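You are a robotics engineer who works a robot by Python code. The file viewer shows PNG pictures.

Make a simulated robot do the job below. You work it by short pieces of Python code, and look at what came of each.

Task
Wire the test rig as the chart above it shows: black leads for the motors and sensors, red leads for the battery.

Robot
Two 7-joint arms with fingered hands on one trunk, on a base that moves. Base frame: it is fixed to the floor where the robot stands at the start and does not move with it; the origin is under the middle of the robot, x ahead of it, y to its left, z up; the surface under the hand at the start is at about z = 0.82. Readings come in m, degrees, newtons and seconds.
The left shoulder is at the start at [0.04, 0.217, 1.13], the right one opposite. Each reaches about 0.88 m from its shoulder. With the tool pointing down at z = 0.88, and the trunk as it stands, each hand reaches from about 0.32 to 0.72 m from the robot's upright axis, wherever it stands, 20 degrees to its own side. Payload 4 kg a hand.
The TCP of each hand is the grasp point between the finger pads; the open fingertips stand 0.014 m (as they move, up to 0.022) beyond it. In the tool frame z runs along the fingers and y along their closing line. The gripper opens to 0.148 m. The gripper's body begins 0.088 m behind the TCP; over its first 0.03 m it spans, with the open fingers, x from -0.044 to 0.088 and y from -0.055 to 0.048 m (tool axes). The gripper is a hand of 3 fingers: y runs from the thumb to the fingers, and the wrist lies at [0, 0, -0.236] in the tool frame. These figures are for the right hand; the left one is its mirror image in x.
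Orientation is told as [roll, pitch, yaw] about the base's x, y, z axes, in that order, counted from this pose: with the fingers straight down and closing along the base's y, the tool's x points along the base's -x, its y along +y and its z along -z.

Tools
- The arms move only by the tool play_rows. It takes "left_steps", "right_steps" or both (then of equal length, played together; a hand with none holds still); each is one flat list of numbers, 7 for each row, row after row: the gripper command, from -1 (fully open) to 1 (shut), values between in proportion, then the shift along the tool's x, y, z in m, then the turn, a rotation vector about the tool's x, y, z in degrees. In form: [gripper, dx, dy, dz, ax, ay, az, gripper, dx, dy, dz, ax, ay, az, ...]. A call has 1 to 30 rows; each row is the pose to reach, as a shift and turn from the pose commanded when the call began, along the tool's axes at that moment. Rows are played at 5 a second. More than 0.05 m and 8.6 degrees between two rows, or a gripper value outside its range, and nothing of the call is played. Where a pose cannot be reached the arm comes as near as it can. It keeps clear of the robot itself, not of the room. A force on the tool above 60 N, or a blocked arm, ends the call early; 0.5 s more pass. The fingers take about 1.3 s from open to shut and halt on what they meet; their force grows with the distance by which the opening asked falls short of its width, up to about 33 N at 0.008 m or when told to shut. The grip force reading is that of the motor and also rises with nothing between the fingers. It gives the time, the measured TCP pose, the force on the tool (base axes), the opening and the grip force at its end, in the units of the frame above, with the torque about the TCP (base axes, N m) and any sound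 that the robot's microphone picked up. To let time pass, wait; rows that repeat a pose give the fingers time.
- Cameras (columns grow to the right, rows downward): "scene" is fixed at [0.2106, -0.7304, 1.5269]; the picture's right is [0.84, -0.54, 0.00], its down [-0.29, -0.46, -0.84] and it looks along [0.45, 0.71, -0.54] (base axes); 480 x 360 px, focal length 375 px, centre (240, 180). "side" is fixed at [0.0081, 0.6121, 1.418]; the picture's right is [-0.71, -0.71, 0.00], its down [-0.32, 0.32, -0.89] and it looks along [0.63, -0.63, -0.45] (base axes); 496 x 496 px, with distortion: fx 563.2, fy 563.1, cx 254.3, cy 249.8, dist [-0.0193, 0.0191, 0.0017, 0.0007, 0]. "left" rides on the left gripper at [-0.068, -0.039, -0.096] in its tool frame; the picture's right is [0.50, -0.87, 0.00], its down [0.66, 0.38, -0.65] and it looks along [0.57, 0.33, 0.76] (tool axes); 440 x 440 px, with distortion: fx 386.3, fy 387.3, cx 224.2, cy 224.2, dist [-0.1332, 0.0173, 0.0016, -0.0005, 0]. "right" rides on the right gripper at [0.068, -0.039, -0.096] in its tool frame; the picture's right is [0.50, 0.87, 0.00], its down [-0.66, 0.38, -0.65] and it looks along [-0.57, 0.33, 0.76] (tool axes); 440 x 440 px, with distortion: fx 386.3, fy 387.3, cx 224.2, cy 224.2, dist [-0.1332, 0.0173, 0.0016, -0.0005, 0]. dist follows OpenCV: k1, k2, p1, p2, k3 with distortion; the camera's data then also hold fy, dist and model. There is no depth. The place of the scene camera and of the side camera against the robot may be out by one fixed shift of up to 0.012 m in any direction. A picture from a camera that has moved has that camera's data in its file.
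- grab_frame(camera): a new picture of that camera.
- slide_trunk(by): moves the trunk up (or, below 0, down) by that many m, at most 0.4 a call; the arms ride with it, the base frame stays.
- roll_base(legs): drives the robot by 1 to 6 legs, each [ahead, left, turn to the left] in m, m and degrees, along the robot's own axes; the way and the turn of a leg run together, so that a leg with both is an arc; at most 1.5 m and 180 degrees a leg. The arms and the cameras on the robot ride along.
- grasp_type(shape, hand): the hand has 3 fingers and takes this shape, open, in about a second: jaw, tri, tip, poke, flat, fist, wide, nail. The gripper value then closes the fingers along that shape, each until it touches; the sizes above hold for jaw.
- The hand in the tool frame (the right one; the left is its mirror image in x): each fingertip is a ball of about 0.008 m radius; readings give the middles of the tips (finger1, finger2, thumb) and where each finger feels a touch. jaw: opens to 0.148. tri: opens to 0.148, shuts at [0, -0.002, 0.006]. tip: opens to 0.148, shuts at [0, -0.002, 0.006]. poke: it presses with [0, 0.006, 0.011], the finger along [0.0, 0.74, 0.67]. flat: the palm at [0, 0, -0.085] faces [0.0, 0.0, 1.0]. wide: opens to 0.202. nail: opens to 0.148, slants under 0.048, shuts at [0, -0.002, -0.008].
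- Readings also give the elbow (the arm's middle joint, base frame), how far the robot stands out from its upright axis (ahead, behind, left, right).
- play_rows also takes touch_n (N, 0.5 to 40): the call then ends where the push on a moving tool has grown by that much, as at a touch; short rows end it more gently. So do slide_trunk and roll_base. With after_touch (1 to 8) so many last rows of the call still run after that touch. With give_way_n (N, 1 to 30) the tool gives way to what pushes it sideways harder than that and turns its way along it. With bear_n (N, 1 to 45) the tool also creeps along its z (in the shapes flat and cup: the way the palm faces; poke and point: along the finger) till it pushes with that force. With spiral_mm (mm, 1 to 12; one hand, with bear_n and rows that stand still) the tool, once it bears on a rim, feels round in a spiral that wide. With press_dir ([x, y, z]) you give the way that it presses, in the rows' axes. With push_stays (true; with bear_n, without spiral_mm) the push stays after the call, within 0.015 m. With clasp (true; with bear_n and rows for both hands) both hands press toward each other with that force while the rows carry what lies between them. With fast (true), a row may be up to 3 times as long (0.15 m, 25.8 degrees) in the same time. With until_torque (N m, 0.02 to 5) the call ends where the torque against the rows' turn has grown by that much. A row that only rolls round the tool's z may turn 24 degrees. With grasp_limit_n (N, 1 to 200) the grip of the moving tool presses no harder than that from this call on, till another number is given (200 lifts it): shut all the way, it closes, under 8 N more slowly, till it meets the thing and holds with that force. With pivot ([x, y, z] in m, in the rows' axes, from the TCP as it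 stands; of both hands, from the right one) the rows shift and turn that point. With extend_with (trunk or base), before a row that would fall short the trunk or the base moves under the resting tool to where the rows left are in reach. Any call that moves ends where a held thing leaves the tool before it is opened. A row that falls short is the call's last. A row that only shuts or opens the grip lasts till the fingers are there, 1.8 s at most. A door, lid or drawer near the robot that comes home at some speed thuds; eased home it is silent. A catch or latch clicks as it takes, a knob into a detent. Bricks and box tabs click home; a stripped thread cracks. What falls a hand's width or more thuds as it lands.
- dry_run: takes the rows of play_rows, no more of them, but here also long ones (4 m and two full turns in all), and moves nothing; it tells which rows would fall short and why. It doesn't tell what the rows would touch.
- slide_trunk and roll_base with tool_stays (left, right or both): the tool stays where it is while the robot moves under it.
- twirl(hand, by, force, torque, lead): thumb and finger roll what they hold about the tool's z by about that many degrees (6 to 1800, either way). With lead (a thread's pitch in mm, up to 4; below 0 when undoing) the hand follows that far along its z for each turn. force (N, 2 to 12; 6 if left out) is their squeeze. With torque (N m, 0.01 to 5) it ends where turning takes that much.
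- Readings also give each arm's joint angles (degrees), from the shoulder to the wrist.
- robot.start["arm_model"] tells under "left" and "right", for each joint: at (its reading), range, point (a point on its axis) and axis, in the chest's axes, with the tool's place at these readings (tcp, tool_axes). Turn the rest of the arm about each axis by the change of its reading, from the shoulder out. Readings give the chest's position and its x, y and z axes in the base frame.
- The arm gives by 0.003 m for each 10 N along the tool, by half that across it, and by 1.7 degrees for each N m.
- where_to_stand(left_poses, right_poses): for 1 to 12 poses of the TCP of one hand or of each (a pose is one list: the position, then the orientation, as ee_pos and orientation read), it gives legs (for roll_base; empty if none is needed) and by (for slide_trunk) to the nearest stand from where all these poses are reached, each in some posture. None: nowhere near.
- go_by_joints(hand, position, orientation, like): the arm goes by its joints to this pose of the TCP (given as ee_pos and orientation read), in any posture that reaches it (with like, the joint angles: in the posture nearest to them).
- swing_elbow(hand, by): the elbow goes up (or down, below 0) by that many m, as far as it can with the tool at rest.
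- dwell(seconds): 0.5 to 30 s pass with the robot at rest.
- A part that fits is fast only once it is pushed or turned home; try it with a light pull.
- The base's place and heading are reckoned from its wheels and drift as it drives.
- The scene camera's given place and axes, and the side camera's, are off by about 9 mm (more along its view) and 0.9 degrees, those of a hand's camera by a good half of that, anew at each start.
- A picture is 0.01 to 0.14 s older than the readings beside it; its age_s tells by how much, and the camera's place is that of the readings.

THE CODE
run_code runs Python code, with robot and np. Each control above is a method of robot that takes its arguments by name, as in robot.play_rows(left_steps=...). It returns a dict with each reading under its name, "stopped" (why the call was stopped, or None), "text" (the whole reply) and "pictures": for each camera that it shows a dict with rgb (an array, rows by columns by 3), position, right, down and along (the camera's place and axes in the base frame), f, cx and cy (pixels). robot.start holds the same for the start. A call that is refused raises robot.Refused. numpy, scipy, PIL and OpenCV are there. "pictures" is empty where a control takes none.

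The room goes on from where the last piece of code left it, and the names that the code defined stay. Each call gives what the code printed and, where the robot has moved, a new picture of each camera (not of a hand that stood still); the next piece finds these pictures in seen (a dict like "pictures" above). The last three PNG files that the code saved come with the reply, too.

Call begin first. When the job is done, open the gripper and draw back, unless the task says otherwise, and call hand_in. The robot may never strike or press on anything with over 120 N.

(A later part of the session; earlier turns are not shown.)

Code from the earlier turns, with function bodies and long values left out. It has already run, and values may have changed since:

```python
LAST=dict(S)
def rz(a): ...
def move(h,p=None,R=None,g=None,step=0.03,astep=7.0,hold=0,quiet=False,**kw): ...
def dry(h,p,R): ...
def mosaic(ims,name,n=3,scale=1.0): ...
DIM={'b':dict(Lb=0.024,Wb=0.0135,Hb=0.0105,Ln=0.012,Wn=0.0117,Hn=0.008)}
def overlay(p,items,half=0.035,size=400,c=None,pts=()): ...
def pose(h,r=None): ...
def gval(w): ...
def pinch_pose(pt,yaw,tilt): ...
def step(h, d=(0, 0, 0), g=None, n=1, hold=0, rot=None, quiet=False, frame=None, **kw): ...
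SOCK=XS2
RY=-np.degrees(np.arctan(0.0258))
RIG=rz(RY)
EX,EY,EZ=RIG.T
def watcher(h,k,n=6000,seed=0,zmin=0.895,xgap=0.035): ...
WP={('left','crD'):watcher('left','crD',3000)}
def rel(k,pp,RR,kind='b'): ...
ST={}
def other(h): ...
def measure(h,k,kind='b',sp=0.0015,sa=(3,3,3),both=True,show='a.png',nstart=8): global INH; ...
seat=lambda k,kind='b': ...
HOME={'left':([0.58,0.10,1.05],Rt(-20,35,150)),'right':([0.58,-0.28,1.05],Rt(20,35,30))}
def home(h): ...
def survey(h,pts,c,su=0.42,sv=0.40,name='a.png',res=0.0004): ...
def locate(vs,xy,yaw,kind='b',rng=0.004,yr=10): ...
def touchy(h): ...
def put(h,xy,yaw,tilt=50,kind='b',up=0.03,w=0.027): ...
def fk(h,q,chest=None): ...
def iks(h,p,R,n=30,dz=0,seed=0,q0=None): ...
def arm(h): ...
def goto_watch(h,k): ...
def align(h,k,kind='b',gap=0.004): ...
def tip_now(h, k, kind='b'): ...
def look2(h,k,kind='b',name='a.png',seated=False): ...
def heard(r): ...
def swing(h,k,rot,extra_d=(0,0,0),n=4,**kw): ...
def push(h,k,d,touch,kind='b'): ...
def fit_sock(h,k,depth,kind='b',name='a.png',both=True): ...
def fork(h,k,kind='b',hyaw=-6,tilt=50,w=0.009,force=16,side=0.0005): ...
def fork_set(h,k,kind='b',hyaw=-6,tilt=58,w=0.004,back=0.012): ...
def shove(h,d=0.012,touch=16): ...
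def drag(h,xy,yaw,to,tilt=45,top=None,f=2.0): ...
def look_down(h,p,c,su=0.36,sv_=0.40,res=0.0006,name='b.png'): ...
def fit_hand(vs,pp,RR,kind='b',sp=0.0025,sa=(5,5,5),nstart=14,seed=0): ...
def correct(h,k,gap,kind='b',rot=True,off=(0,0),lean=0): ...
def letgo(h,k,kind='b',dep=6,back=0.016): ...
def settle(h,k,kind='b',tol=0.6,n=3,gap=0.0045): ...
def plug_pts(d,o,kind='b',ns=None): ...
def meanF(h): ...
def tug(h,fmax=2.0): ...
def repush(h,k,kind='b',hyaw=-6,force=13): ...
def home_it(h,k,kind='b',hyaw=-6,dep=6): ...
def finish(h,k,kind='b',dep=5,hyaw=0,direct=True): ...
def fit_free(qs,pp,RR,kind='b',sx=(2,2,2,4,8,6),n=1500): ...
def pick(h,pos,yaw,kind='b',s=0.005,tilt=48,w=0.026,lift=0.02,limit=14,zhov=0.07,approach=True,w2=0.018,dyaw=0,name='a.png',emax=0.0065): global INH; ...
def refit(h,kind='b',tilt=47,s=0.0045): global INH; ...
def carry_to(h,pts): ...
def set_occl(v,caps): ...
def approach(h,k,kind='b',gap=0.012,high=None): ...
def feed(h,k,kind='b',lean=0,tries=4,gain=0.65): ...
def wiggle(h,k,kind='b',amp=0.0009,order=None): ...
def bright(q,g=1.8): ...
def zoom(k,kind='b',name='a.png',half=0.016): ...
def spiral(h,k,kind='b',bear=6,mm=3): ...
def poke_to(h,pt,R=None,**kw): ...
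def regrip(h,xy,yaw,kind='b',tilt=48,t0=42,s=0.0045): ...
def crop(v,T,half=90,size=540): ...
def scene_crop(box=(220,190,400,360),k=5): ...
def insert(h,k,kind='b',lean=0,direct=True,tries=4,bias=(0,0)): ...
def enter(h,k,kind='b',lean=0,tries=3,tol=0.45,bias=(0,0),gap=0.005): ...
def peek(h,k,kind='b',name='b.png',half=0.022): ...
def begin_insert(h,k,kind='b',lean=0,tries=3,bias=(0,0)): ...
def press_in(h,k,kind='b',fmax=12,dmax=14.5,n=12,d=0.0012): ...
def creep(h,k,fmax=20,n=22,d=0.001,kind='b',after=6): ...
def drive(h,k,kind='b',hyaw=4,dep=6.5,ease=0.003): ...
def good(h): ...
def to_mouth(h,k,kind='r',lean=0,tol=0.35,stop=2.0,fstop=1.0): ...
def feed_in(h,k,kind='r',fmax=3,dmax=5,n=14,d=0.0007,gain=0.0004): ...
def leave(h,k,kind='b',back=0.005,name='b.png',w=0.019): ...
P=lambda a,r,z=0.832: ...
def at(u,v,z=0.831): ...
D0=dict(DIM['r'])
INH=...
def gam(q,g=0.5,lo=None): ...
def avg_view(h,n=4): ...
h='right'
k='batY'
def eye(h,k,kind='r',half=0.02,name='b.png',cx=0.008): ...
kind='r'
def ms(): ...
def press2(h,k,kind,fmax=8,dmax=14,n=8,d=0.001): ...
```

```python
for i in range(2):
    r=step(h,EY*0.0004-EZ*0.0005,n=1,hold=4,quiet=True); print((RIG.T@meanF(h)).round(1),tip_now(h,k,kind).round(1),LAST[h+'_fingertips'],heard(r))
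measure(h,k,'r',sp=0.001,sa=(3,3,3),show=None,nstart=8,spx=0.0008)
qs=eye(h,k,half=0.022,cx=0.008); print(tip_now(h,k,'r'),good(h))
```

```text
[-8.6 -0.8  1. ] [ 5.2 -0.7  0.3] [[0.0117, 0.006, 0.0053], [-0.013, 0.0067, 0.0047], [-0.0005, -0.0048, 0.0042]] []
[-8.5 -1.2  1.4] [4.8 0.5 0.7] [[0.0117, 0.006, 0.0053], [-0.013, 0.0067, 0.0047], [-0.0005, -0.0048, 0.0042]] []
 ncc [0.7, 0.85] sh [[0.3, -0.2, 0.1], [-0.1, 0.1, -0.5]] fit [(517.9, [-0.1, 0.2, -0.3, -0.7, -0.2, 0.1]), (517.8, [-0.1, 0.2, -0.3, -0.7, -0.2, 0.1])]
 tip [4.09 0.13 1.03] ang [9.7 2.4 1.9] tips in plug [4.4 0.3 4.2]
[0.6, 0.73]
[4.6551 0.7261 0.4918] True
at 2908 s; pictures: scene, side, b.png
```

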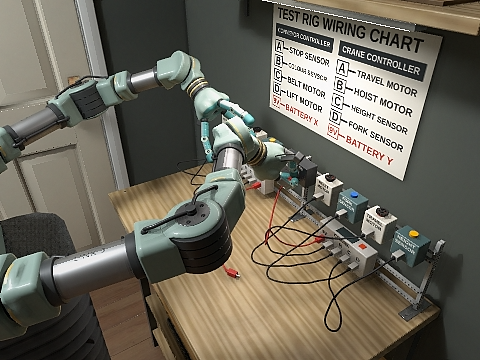

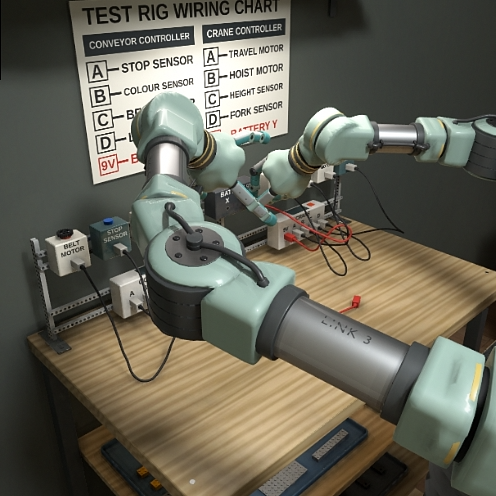

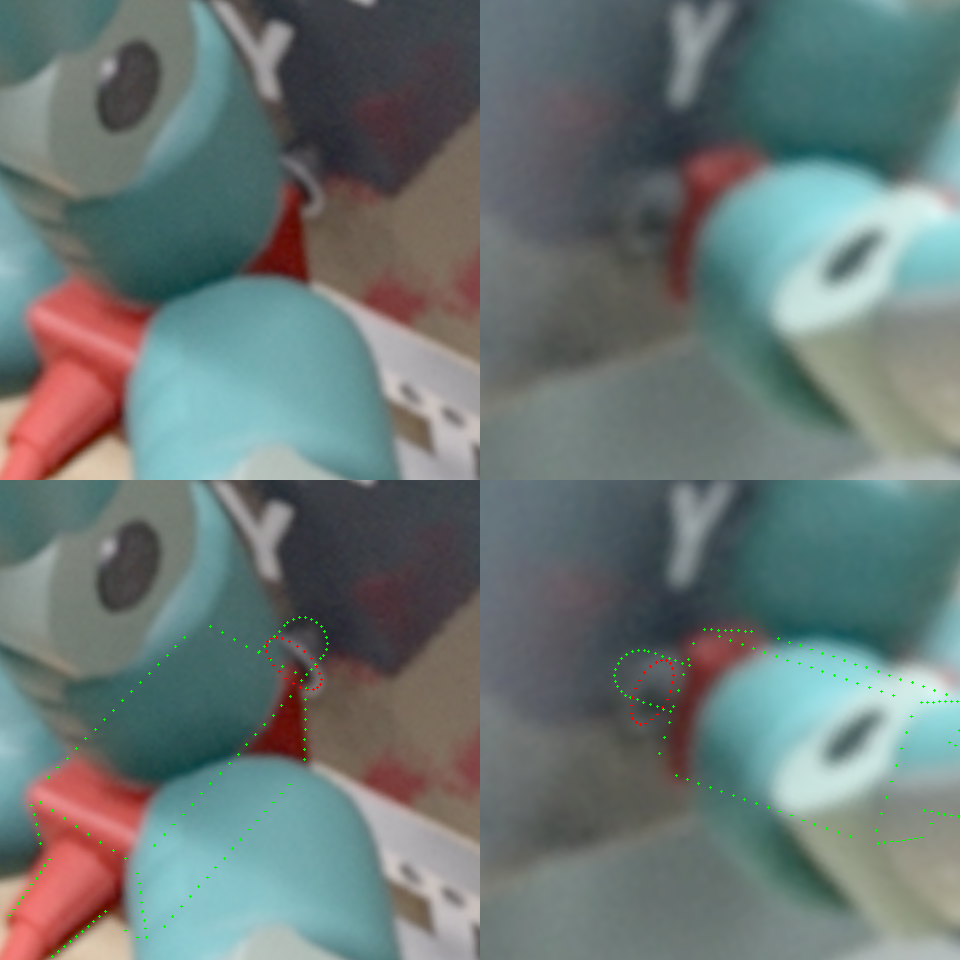

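```python
sn=press2(h,k,kind,fmax=12,n=7)
measure(h,k,'r',sp=0.001,sa=(3,3,3),show=None,nstart=8,spx=0.0012)
qs=eye(h,k,half=0.022,cx=0.008); print(tip_now(h,k,'r'),good(h),sn)
```

```text
F [-8.8 -0.8  1.5] tip [4.8 0.6 0.4] 0.007 gap 0.0112 [[0.0117, 0.006, 0.0053], [-0.013, 0.0067, 0.0047], [-0.0005, -0.0048, 0.0042]] []
  F [-10.9  -1.    1.7] tip [ 6.1  1.  -0.3] 0.007 gap 0.0115 [[0.0117, 0.006, 0.0053], [-0.013, 0.0067, 0.0047], [0.0002, -0.0051, 0.0026]] []
  F [-11.5  -1.3   1.5] tip [ 6.4  0.9 -0.1] 0.007 gap 0.0115 [[0.0117, 0.006, 0.0053], [-0.013, 0.0067, 0.0047], [0.0002, -0.0051, 0.0026]] []
  F [-13.   -1.2   2. ] tip [6.6 1.7 1.1] 0.0072 gap 0.0095 [[0.0117, 0.006, 0.0053], [-0.0116, 0.0066, 0.0048], [-0.0004, -0.0032, 0.0025]] []
 ncc [0.72, 0.85] sh [[-0.0, 1.2, 0.8], [-0.1, 0.2, -0.6]] fit [(489.8, [-1.1, -0.2, 0.5, 0.3, 0.3, 0.2]), (489.7, [-1.1, -0.2, 0.5, 0.5, 0.1, 0.3])]
 tip [5.63 0.64 0.7 ] ang [10.   2.8  2.3] tips in plug [ 5.6 -0.   3.7]
[0.54, 0.74]
[5.5417 1.4103 1.568 ] True False
at 2912 s; pictures: scene, side, b.png
```

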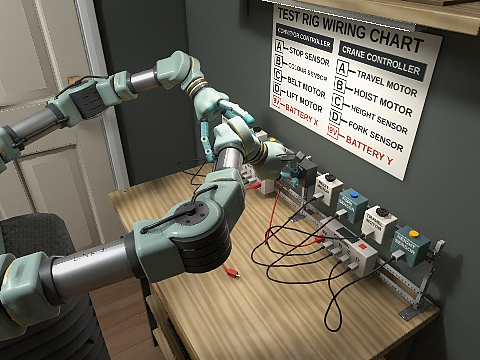

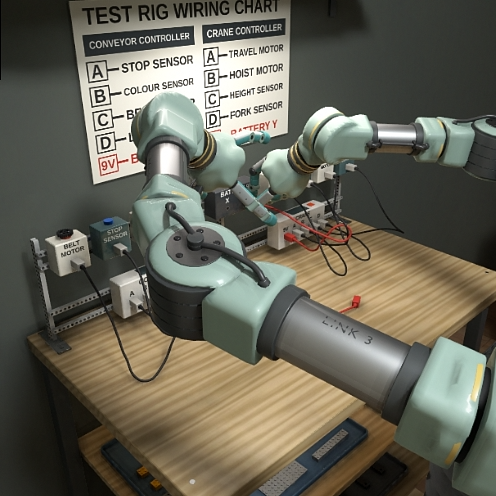

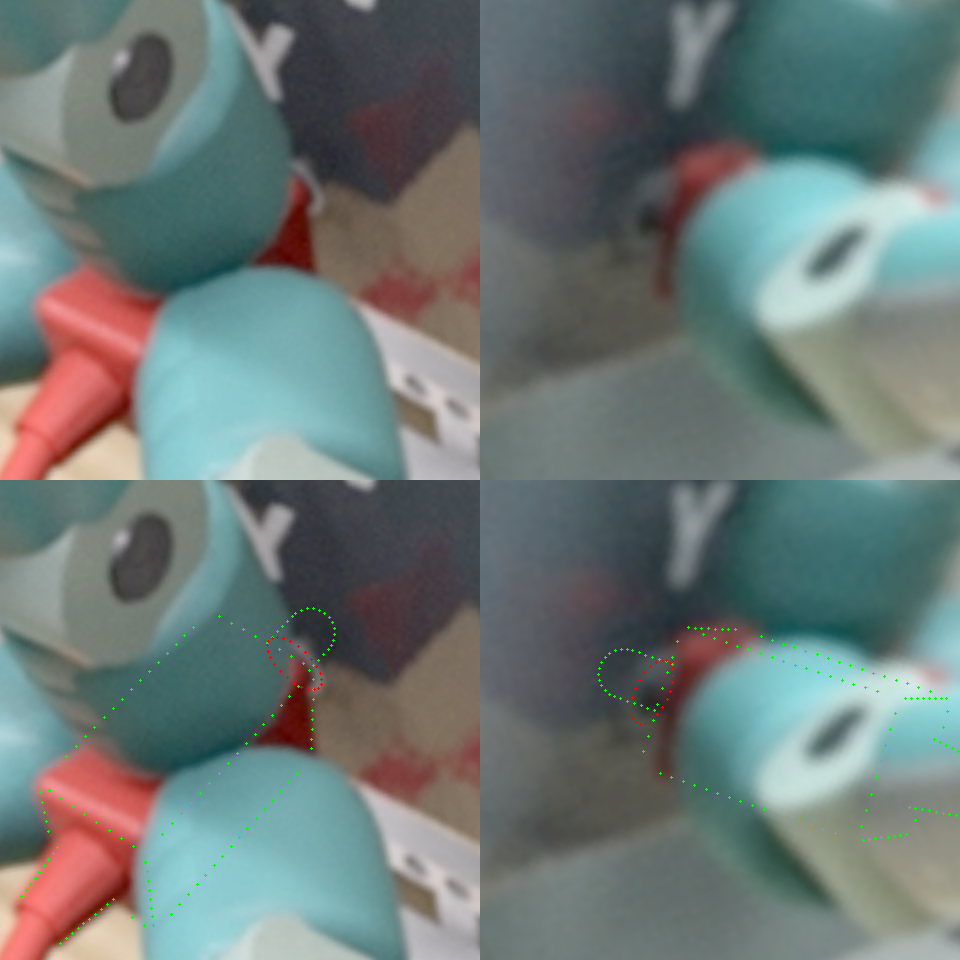

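```python
r=step(h,-EY*0.0003+EZ*0.0002,n=1,hold=3,quiet=True); print((RIG.T@meanF(h)).round(1),heard(r))
sn=press2(h,k,kind,fmax=15,n=3)
measure(h,k,'r',sp=0.001,sa=(3,3,3),show=None,nstart=8,spx=0.0012)
qs=eye(h,k,half=0.022,cx=0.008); print(tip_now(h,k,'r'),good(h),sn)
```

```text
[-13.   -0.5   2. ] []
  F [-14.4  -0.7   1.9] tip [6.  1.4 1.8] 0.0072 gap 0.01 [[0.0103, 0.0069, 0.005], [-0.0116, 0.0066, 0.0048], [-0.0004, -0.0032, 0.0025]] []
  F [-15.8  -0.5   1.7] tip [6.9 0.1 0.8] 0.0074 gap 0.0103 [[0.0095, 0.0076, 0.005], [-0.0116, 0.0066, 0.0048], [-0.0004, -0.0032, 0.0025]] []
 ncc [0.72, 0.83] sh [[0.2, -0.7, -0.3], [0.6, 0.5, -0.5]] fit [(452.5, [-0.5, 0.2, 0.1, 2.4, -1.2, -0.4]), (452.5, [-0.5, 0.2, 0.1, 2.4, -1.1, -0.3])]
 tip [6.01 0.54 1.68] ang [12.5  1.8  1.8] tips in plug [5.5 0.7 3.3]
[0.49, 0.69]
[6.4462 0.1649 1.0974] True False
at 2916 s; pictures: scene, side, b.png
```

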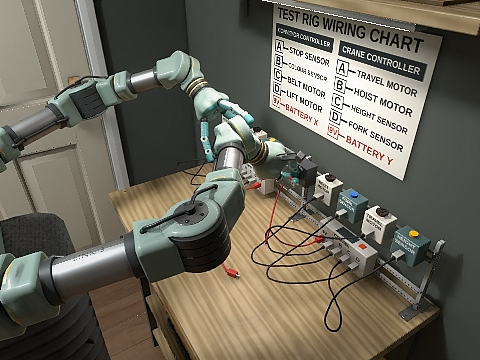

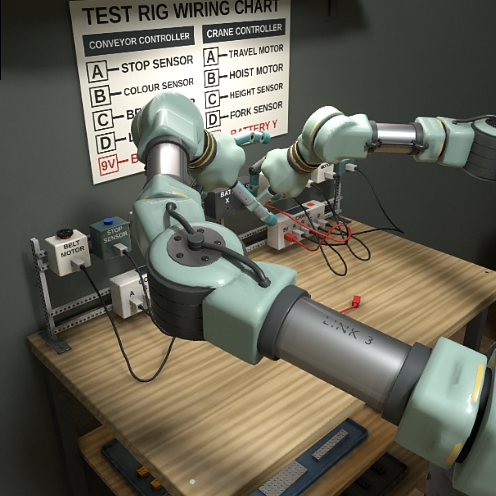

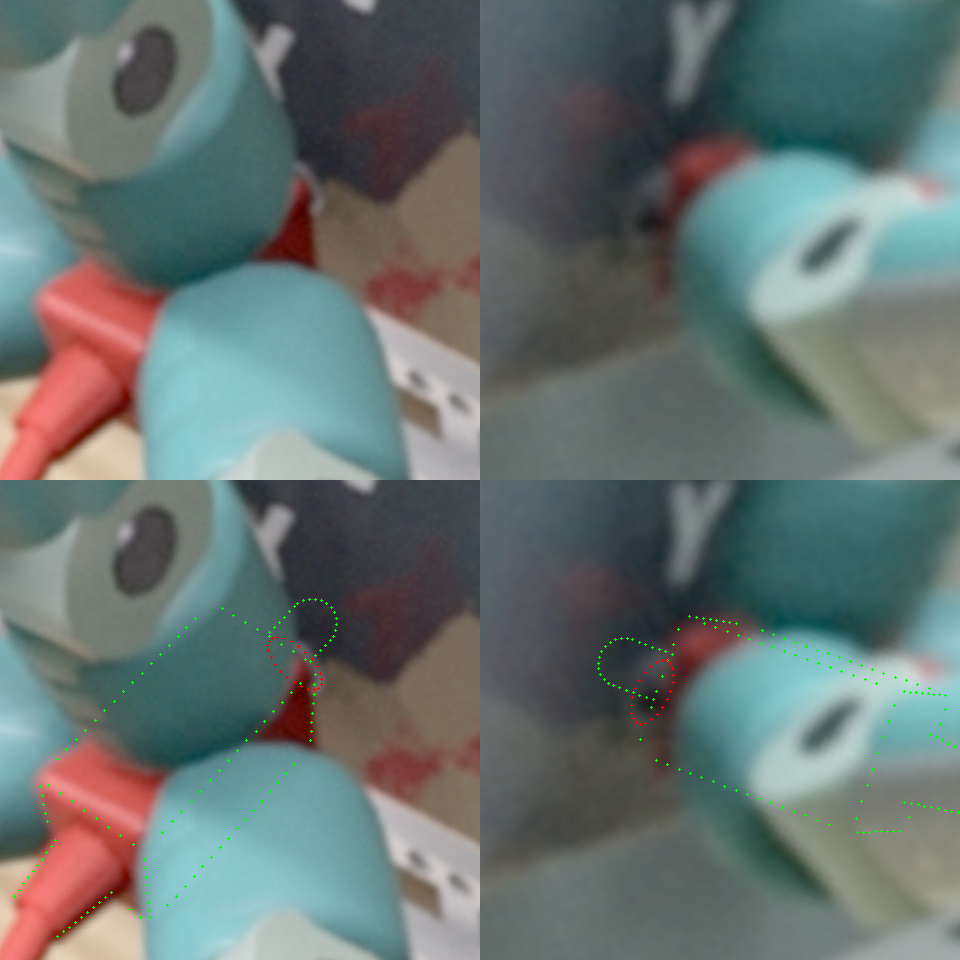

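```python
sn=False
for dy,dz in [(0,-0.0006),(0.0005,-0.0004),(-0.0009,0),(0,0.0006)]:
    r=step(h,EY*dy+EZ*dz,n=1,hold=3,quiet=True); F=RIG.T@meanF(h); print(F.round(1),tip_now(h,k,kind).round(1),LAST[h+'_width'],heard(r),LAST[h+'_contact_torque'] if h+'_contact_torque' in LAST else '')
    if heard(r): sn=True; break
measure(h,k,'r',sp=0.001,sa=(3,3,3),show=None,nstart=8,spx=0.0012)
qs=eye(h,k,half=0.022,cx=0.008); print(tip_now(h,k,'r'),good(h),sn)
```

```text
[-15.4  -1.3   1.8] [6.7 0.5 1. ] 0.0074 [] 
[-15.2  -1.7   1.9] [6.7 0.6 1. ] 0.0074 [] 
  >> heard: snap
[-9.5 -0.7  1.5] [ 9.4  1.3 -0.2] 0.0074 ['heard: snap'] 
 ncc [0.52, 0.76] sh [[0.9, -0.1, 0.5], [0.2, 0.1, -0.0]] fit [(454.2, [1.2, 0.7, 0.8, 2.8, -2.6, 0.4]), (454.1, [1.2, 0.7, 0.8, 2.8, -2.8, 0.4])]
 tip [10.4   1.59  1.45] ang [15.3 -1.1  1.9] tips in plug [4.4 0.3 3.7]
[0.26, 0.62]
[10.6259  1.8614  0.9512] True True
at 2918 s; pictures: scene, right, side, b.png
```

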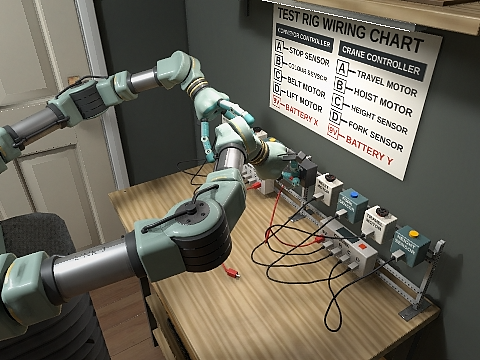

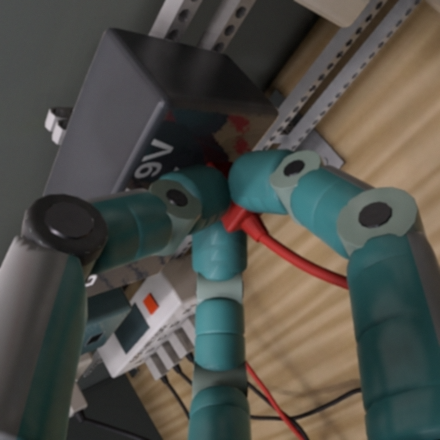

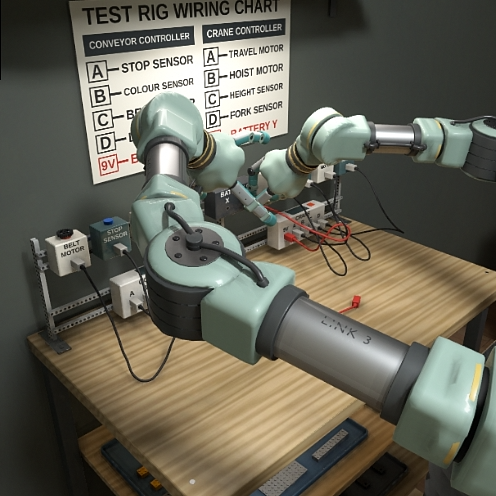

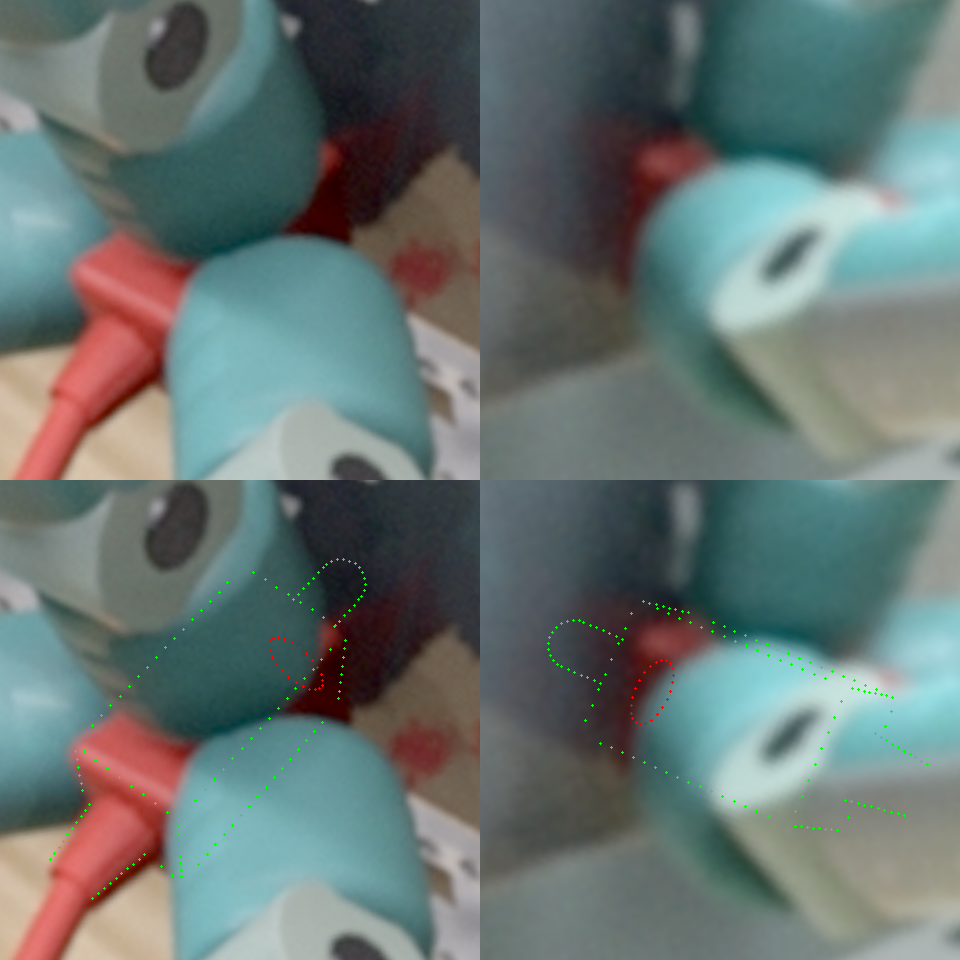

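```python
leave(h,k,'r',back=0.003,w=0.023)
qs=eye(h,k,half=0.03,cx=0.012,name='a.png')
```

```text
eased [-3.5, 0.1, 0.6]
 left [-0.3, 0.2, 0.1] None
 in socket: depth 9.7 pitch 1.3 yaw 3.7 roll -0.7 ncc [0.75, 0.84]
[0.76, 0.83]
at 2926 s; pictures: scene, right, side, b.png, a.png
```

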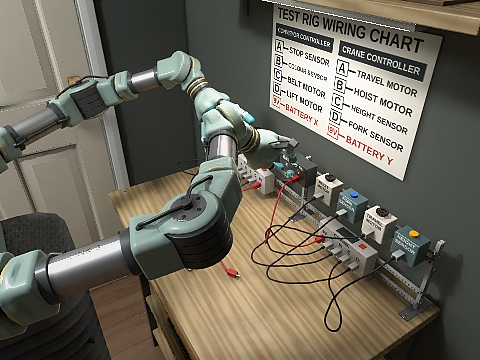

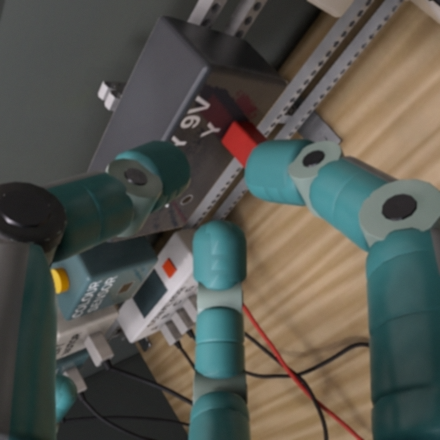

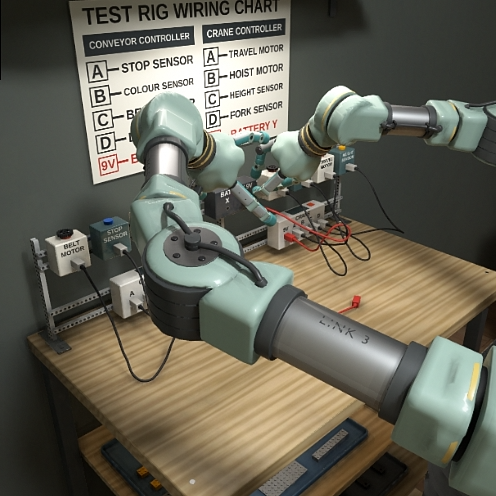

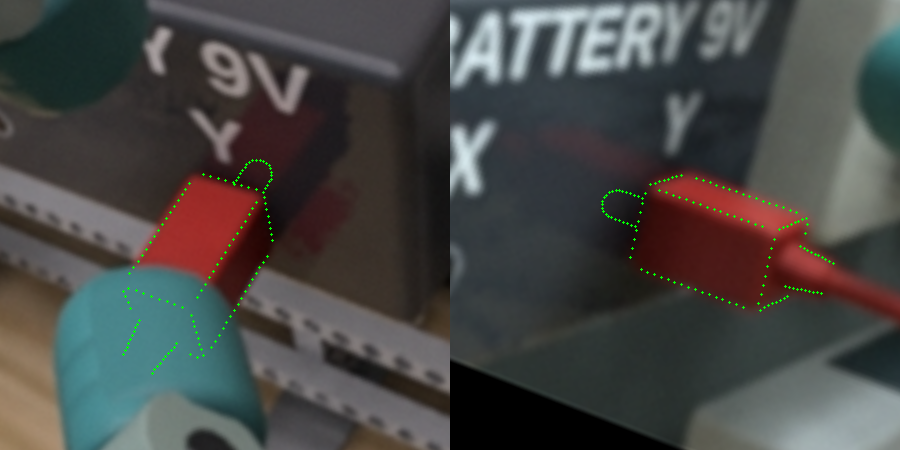

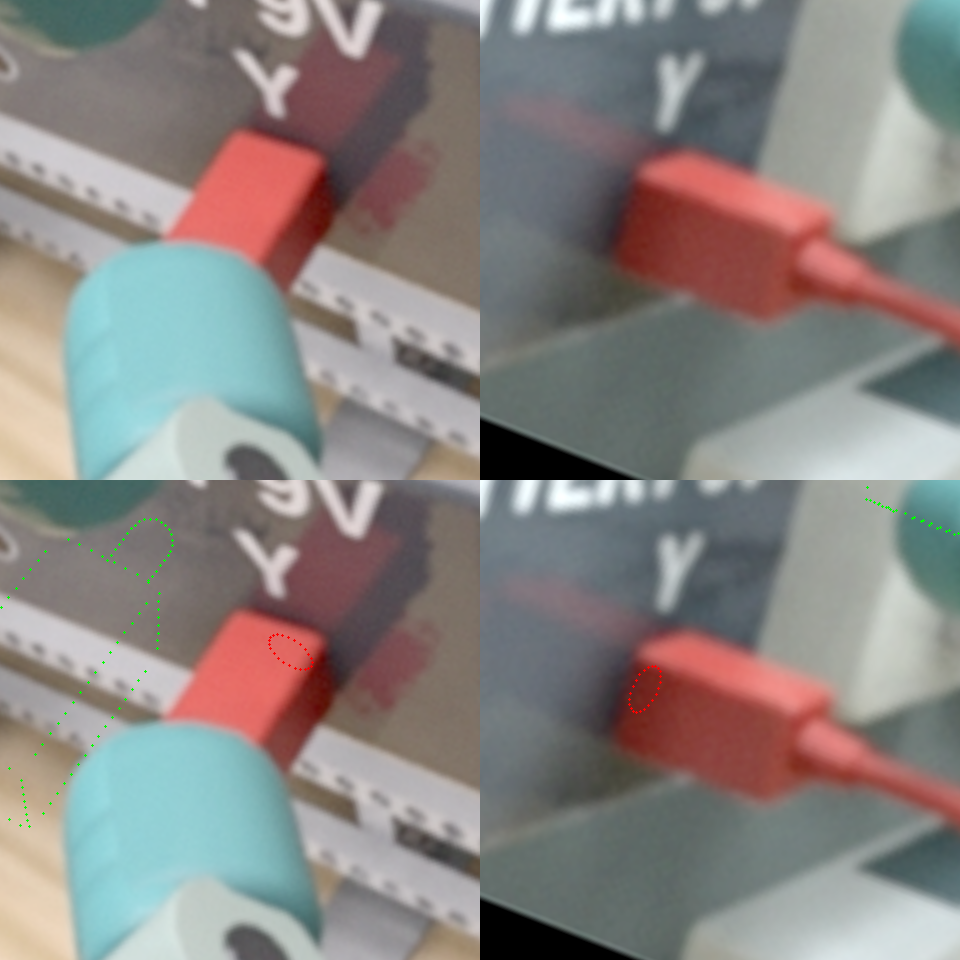

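```python
DIM['r']=D0
step('right',-EX*0.04+EZ*0.02,n=5,quiet=True)
step('left',-EX*0.04+EZ*0.02+EY*0.03,n=5,quiet=True)
print(HOME['left'][0],HOME['right'][0])
home('right'); home('left'); arm('left'); arm('right')
```

```text
[0.58, 0.1, 1.05] [0.58, -0.28, 1.05]
left [120.5, 33.7, -101.3, 103.9, 110.9, -79.6, -44.3] elbow [0.3189, 0.3948, 1.2344]
right [111.5, 56.7, -88.6, 102.6, 116.0, -89.1, -65.6] elbow [0.249, -0.5025, 1.1597]
at 2934 s; pictures: scene, right, left, side
```

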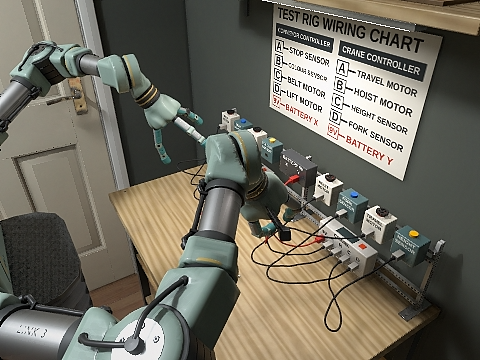

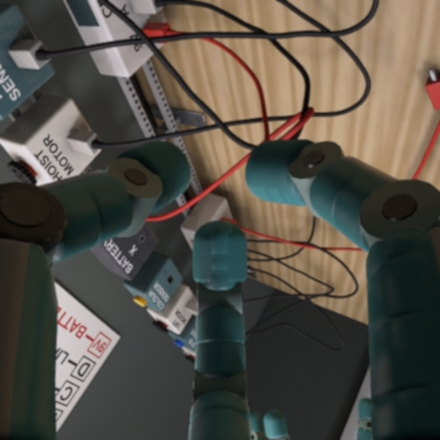

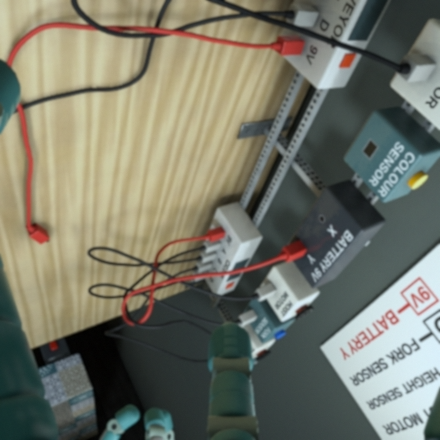

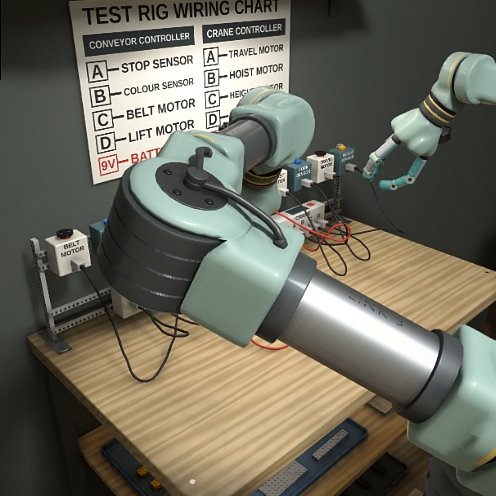

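```python
move('right',[0.56,-0.40,1.08],quiet=True)
sv=survey('left',[[0.52,0.10,1.02],[0.48,0.02,1.0],[0.53,-0.07,1.0]],(0.56,-0.03),0.46,0.42,res=0.0005,name='a.png')
```

```text
at 2941 s; pictures: scene, right, left, side, a.png
```

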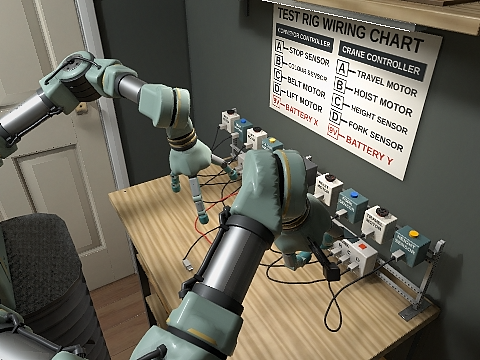

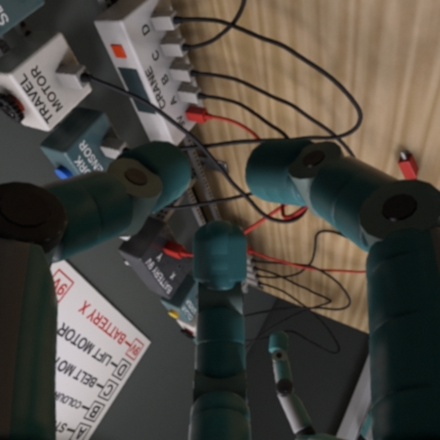

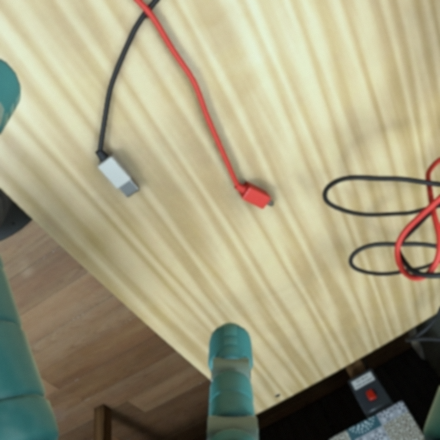

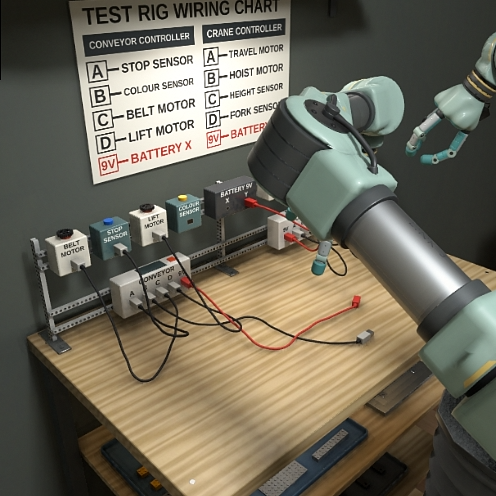

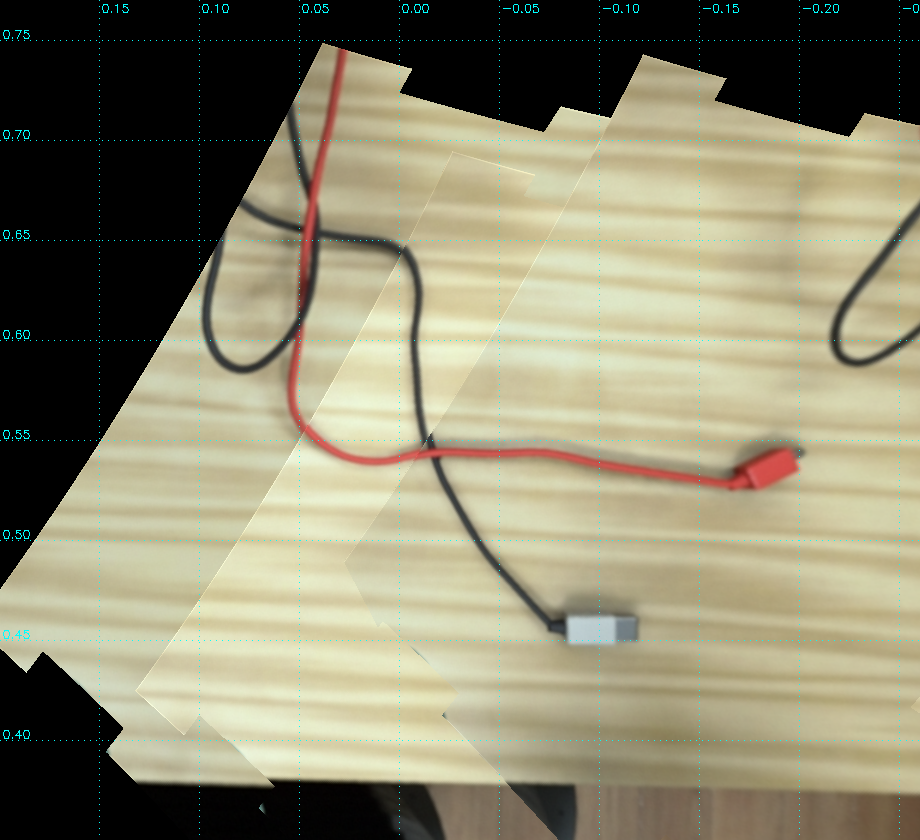

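```python
h='left';kind='r'
pos,yaw,vv=locate(sv,(0.537,-0.186),-67,'r',0.004,10)
R=rz(yaw)
mosaic([overlay(v,[(pos,R,DIM['r'],'r')],0.035,450) for v in vv],'b.png',len(vv))
print(dry(h,*pinch_pose(pos+[0,0,0.07],yaw,47))[:600]); print(RY)
```

```text
located [ 0.5307 -0.1711  0.8267] -65.4 1735 3
every row is in reach
left fingertips at the last pose, as now bent (base frame): [[0.586, -0.123, 0.874], [0.457, -0.181, 0.873], [0.556, -0.228, 0.964]]
-1.4779032524501943
at 2941 s; pictures: scene, side, b.png
```

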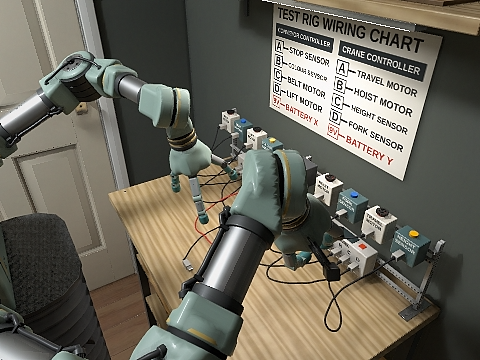

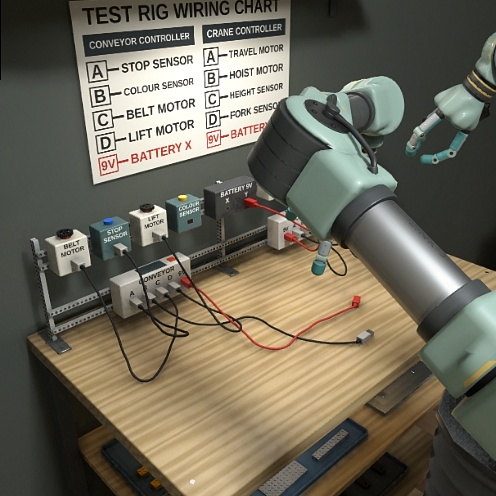

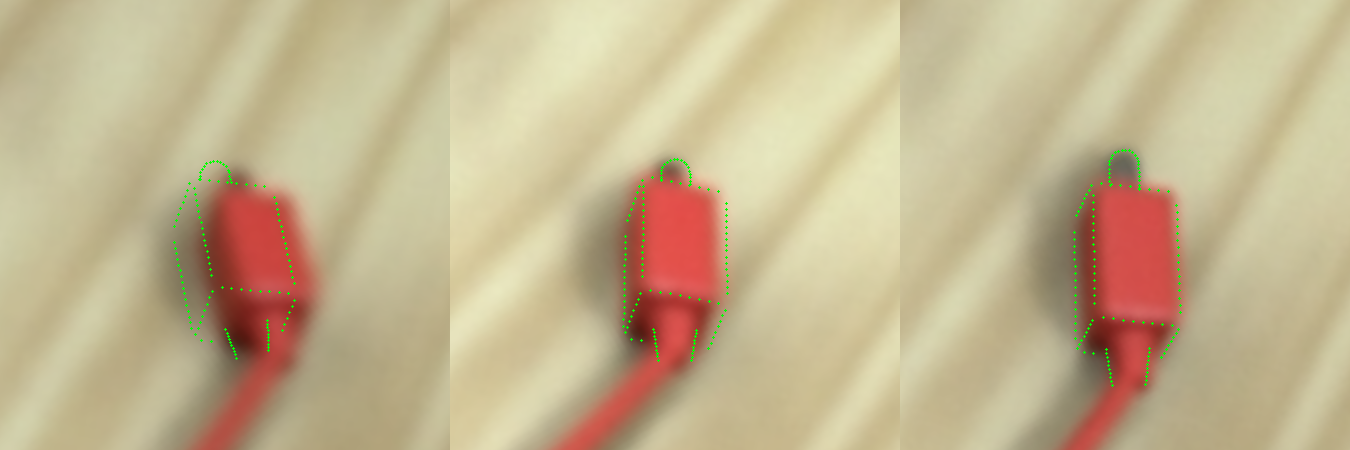

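```python
step(h,g=gval(0.024),hold=4,quiet=True)
pick(h,pos,yaw,'r',s=0.004,tilt=47,w=0.024,limit=15,Fd=6,stages=(0.0145,0.011),name='c.png')
print(good(h),LAST[h+'_fingertips'],LAST[h+'_width']); arm(h)
```

```text
located [ 0.5295 -0.1712  0.8267] -63.5 382 1
 located [ 0.53   -0.1725  0.8267] -64.8 550 1
 pinch in plug frame [4.4 0.7 2.1] left_touch: [[-0.0177, 0.0154, 0.0112], [0.0155, 0.0133, 0.0133], -]
 down2 left_touch: [[-0.0108, 0.0119, 0.0144], [0.0127, 0.013, 0.014], -] F 3.04 dz 0.00074
  stage 0.0145 F 1.67 -> 5.72 0.0136 [[-0.0128, 0.0065, 0.0064], [0.014, 0.0074, 0.0065], [0.0005, -0.0149, 0.0055]] left_touch: [[-0.0107, 0.0117, 0.0123], [0.0121, 0.0111, 0.0106], -]
  stage 0.011 F 2.78 -> 3.81 0.0134 [[-0.012, 0.003, 0.0048], [0.0124, 0.0041, 0.0055], [-0.0004, -0.0101, 0.0042]] left_touch: [[-0.0055, 0.004, 0.0052], [0.0071, 0.0036, 0.0046], [-0.0002, -0.0049, 0.008]]
  shut F 5.22 0.0126 [[-0.0111, 0.0042, 0.0046], [0.0124, 0.0041, 0.0055], [0.0, -0.0094, 0.0033]]
 held w 0.0118 15.4 [[-0.0108, 0.0056, 0.005], [0.012, 0.0048, 0.005], [-0.0013, -0.0078, 0.0026]] left_touch: [[-0.006, 0.0051, 0.005], [0.0066, 0.0049, 0.0057], [-0.0002, -0.002, 0.0051]]
 in hand 306.6 [0.9, -1.2, 0.6, -1.6, 0.7, -1.0] tips in plug [2.9 0.1 2.5]
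True [[-0.0108, 0.0056, 0.005], [0.012, 0.0048, 0.005], [-0.0013, -0.0078, 0.0026]] 0.0118
left [79.4, 10.7, -86.5, 95.7, 75.4, -57.0, -138.1] elbow [0.3996, 0.2588, 1.0106]
at 2968 s; pictures: scene, left, side, c.png
```

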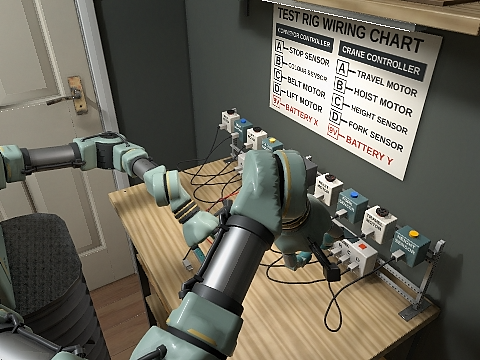

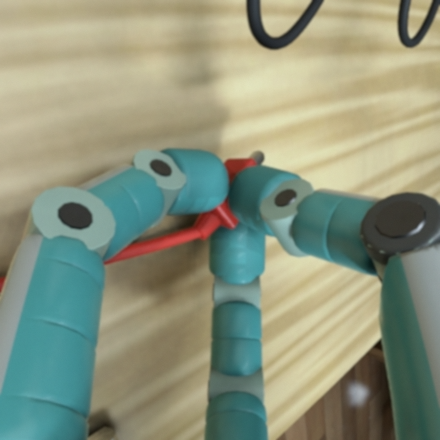

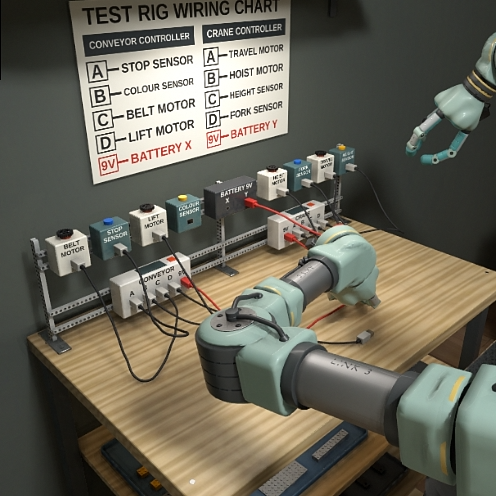

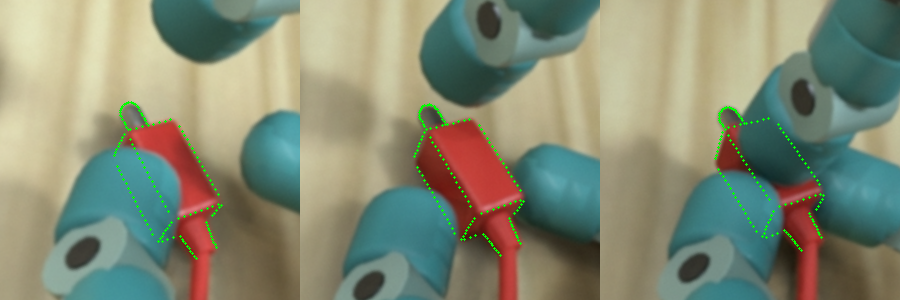

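```python
k='batX'
print(dry(h,*pinch_pose([0.57,-0.12,0.90],-35,48))[:200])
ok=carry_to(h,[([0.56,-0.13,0.885],-40),([0.60,-0.09,0.93],-15),([0.68,-0.071,0.985],RY)])
arm(h); print(ok,good(h),LAST[h+'_fingertips'])
print(dry(h,*pinch_pose(SOCK[k]-EX*0.02,RY,48))[:300])
refit(h,'r')
```

```text
every row is in reach
left fingertips at the last pose, as now bent (base frame): [[0.578, -0.112, 0.904], [0.565, -0.131, 0.904], [0.577, -0.125, 0.914]]
 at [0.56, -0.13, 0.885] F [-0.17  0.04  0.03] w 0.0119
 at [0.6, -0.09, 0.93] F [ 0.04  0.07 -0.26] w 0.0112
 at [0.68, -0.071, 0.985] F [ 0.13 -0.22 -0.22] w 0.0112
left [96.8, 1.1, -85.1, 75.6, 79.5, -98.9, -75.5] elbow [0.401, 0.195, 1.1204]
True True [[-0.0108, 0.0056, 0.005], [0.012, 0.0048, 0.005], [0.0002, -0.0074, 0.0038]]
every row is in reach
left fingertips at the last pose, as now bent (base frame): [[0.76, -0.058, 0.989], [0.759, -0.081, 0.989], [0.768, -0.069, 0.999]]
 in hand 280.0 [0.4, -0.2, 0.4, 1.8, 0.2, 1.4] tips in plug [3.8 0.3 2.9]
at 2980 s; pictures: scene, left, side
```

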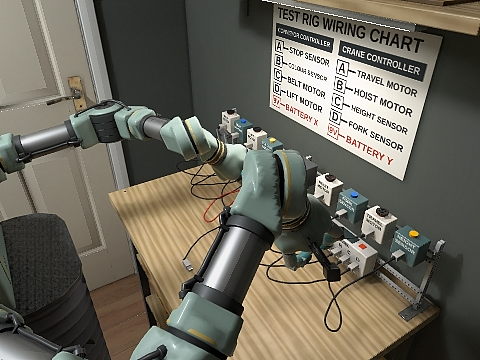

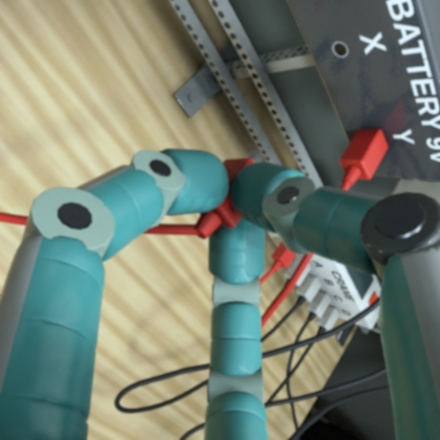

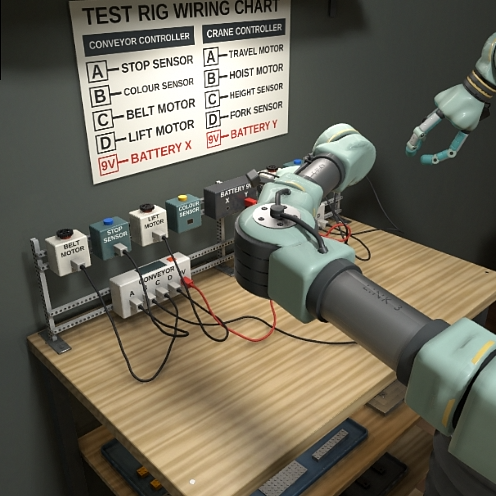

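```python
WP[('right',k)]=watcher('right',k,3000,zmin=1.005)
print(WP[('right',k)][0]); print(dry('right',*WP[('right',k)])[:500])
```

```text
batX cost 1.49 [ -0.107    0.1277   0.0944  70.9906  52.8874 102.6701] cam-T [-0.1246 -0.2505  0.0925] uv [134.7542  50.0781]
[ 0.6559 -0.198   1.0793]
every row is in reach
right fingertips at the last pose, as now bent (base frame): [[0.641, -0.198, 1.063], [0.655, -0.181, 1.089], [0.675, -0.203, 1.071]]
at 2980 s; pictures: scene, side
```

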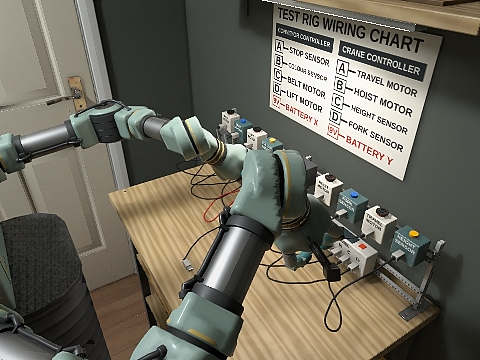

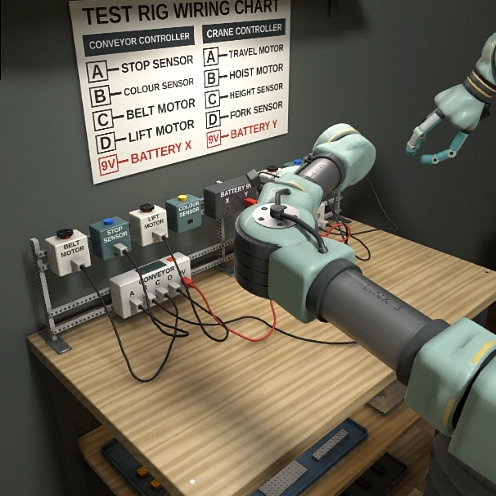

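```python
ok=approach(h,k,'r',gap=0.013); print(ok,meanF(h))
r=move('right',WP[('right',k)][0]+[-0.03,-0.06,0.02],WP[('right',k)][1],g=-1,quiet=True)
r=move('right',*WP[('right',k)],g=-1,hold=1,quiet=True,touch_n=5); print(r['stopped'])
measure(h,k,'r',0.0025,(5,5,5),show=None,nstart=14,spx=0.0012)
qs=eye(h,k,half=0.028,cx=0.016)
```

```text
True [-0.25  0.26  0.02]
None
 ncc [0.85, 0.8] sh [[-0.1, 0.4, -0.5], [0.9, -0.5, 0.1]] fit [(494.3, [0.0, 0.2, 0.8, 0.2, 2.2, -1.9]), (494.3, [-0.0, 0.2, 0.8, 0.2, 2.3, -1.9])]
 tip [-12.79   0.25   0.5 ] ang [ 0.2  2.4 -1.9] tips in plug [ 3.8 -0.7  1.2]
[0.85, 0.8]
at 2989 s; pictures: scene, right, left, side, b.png
```

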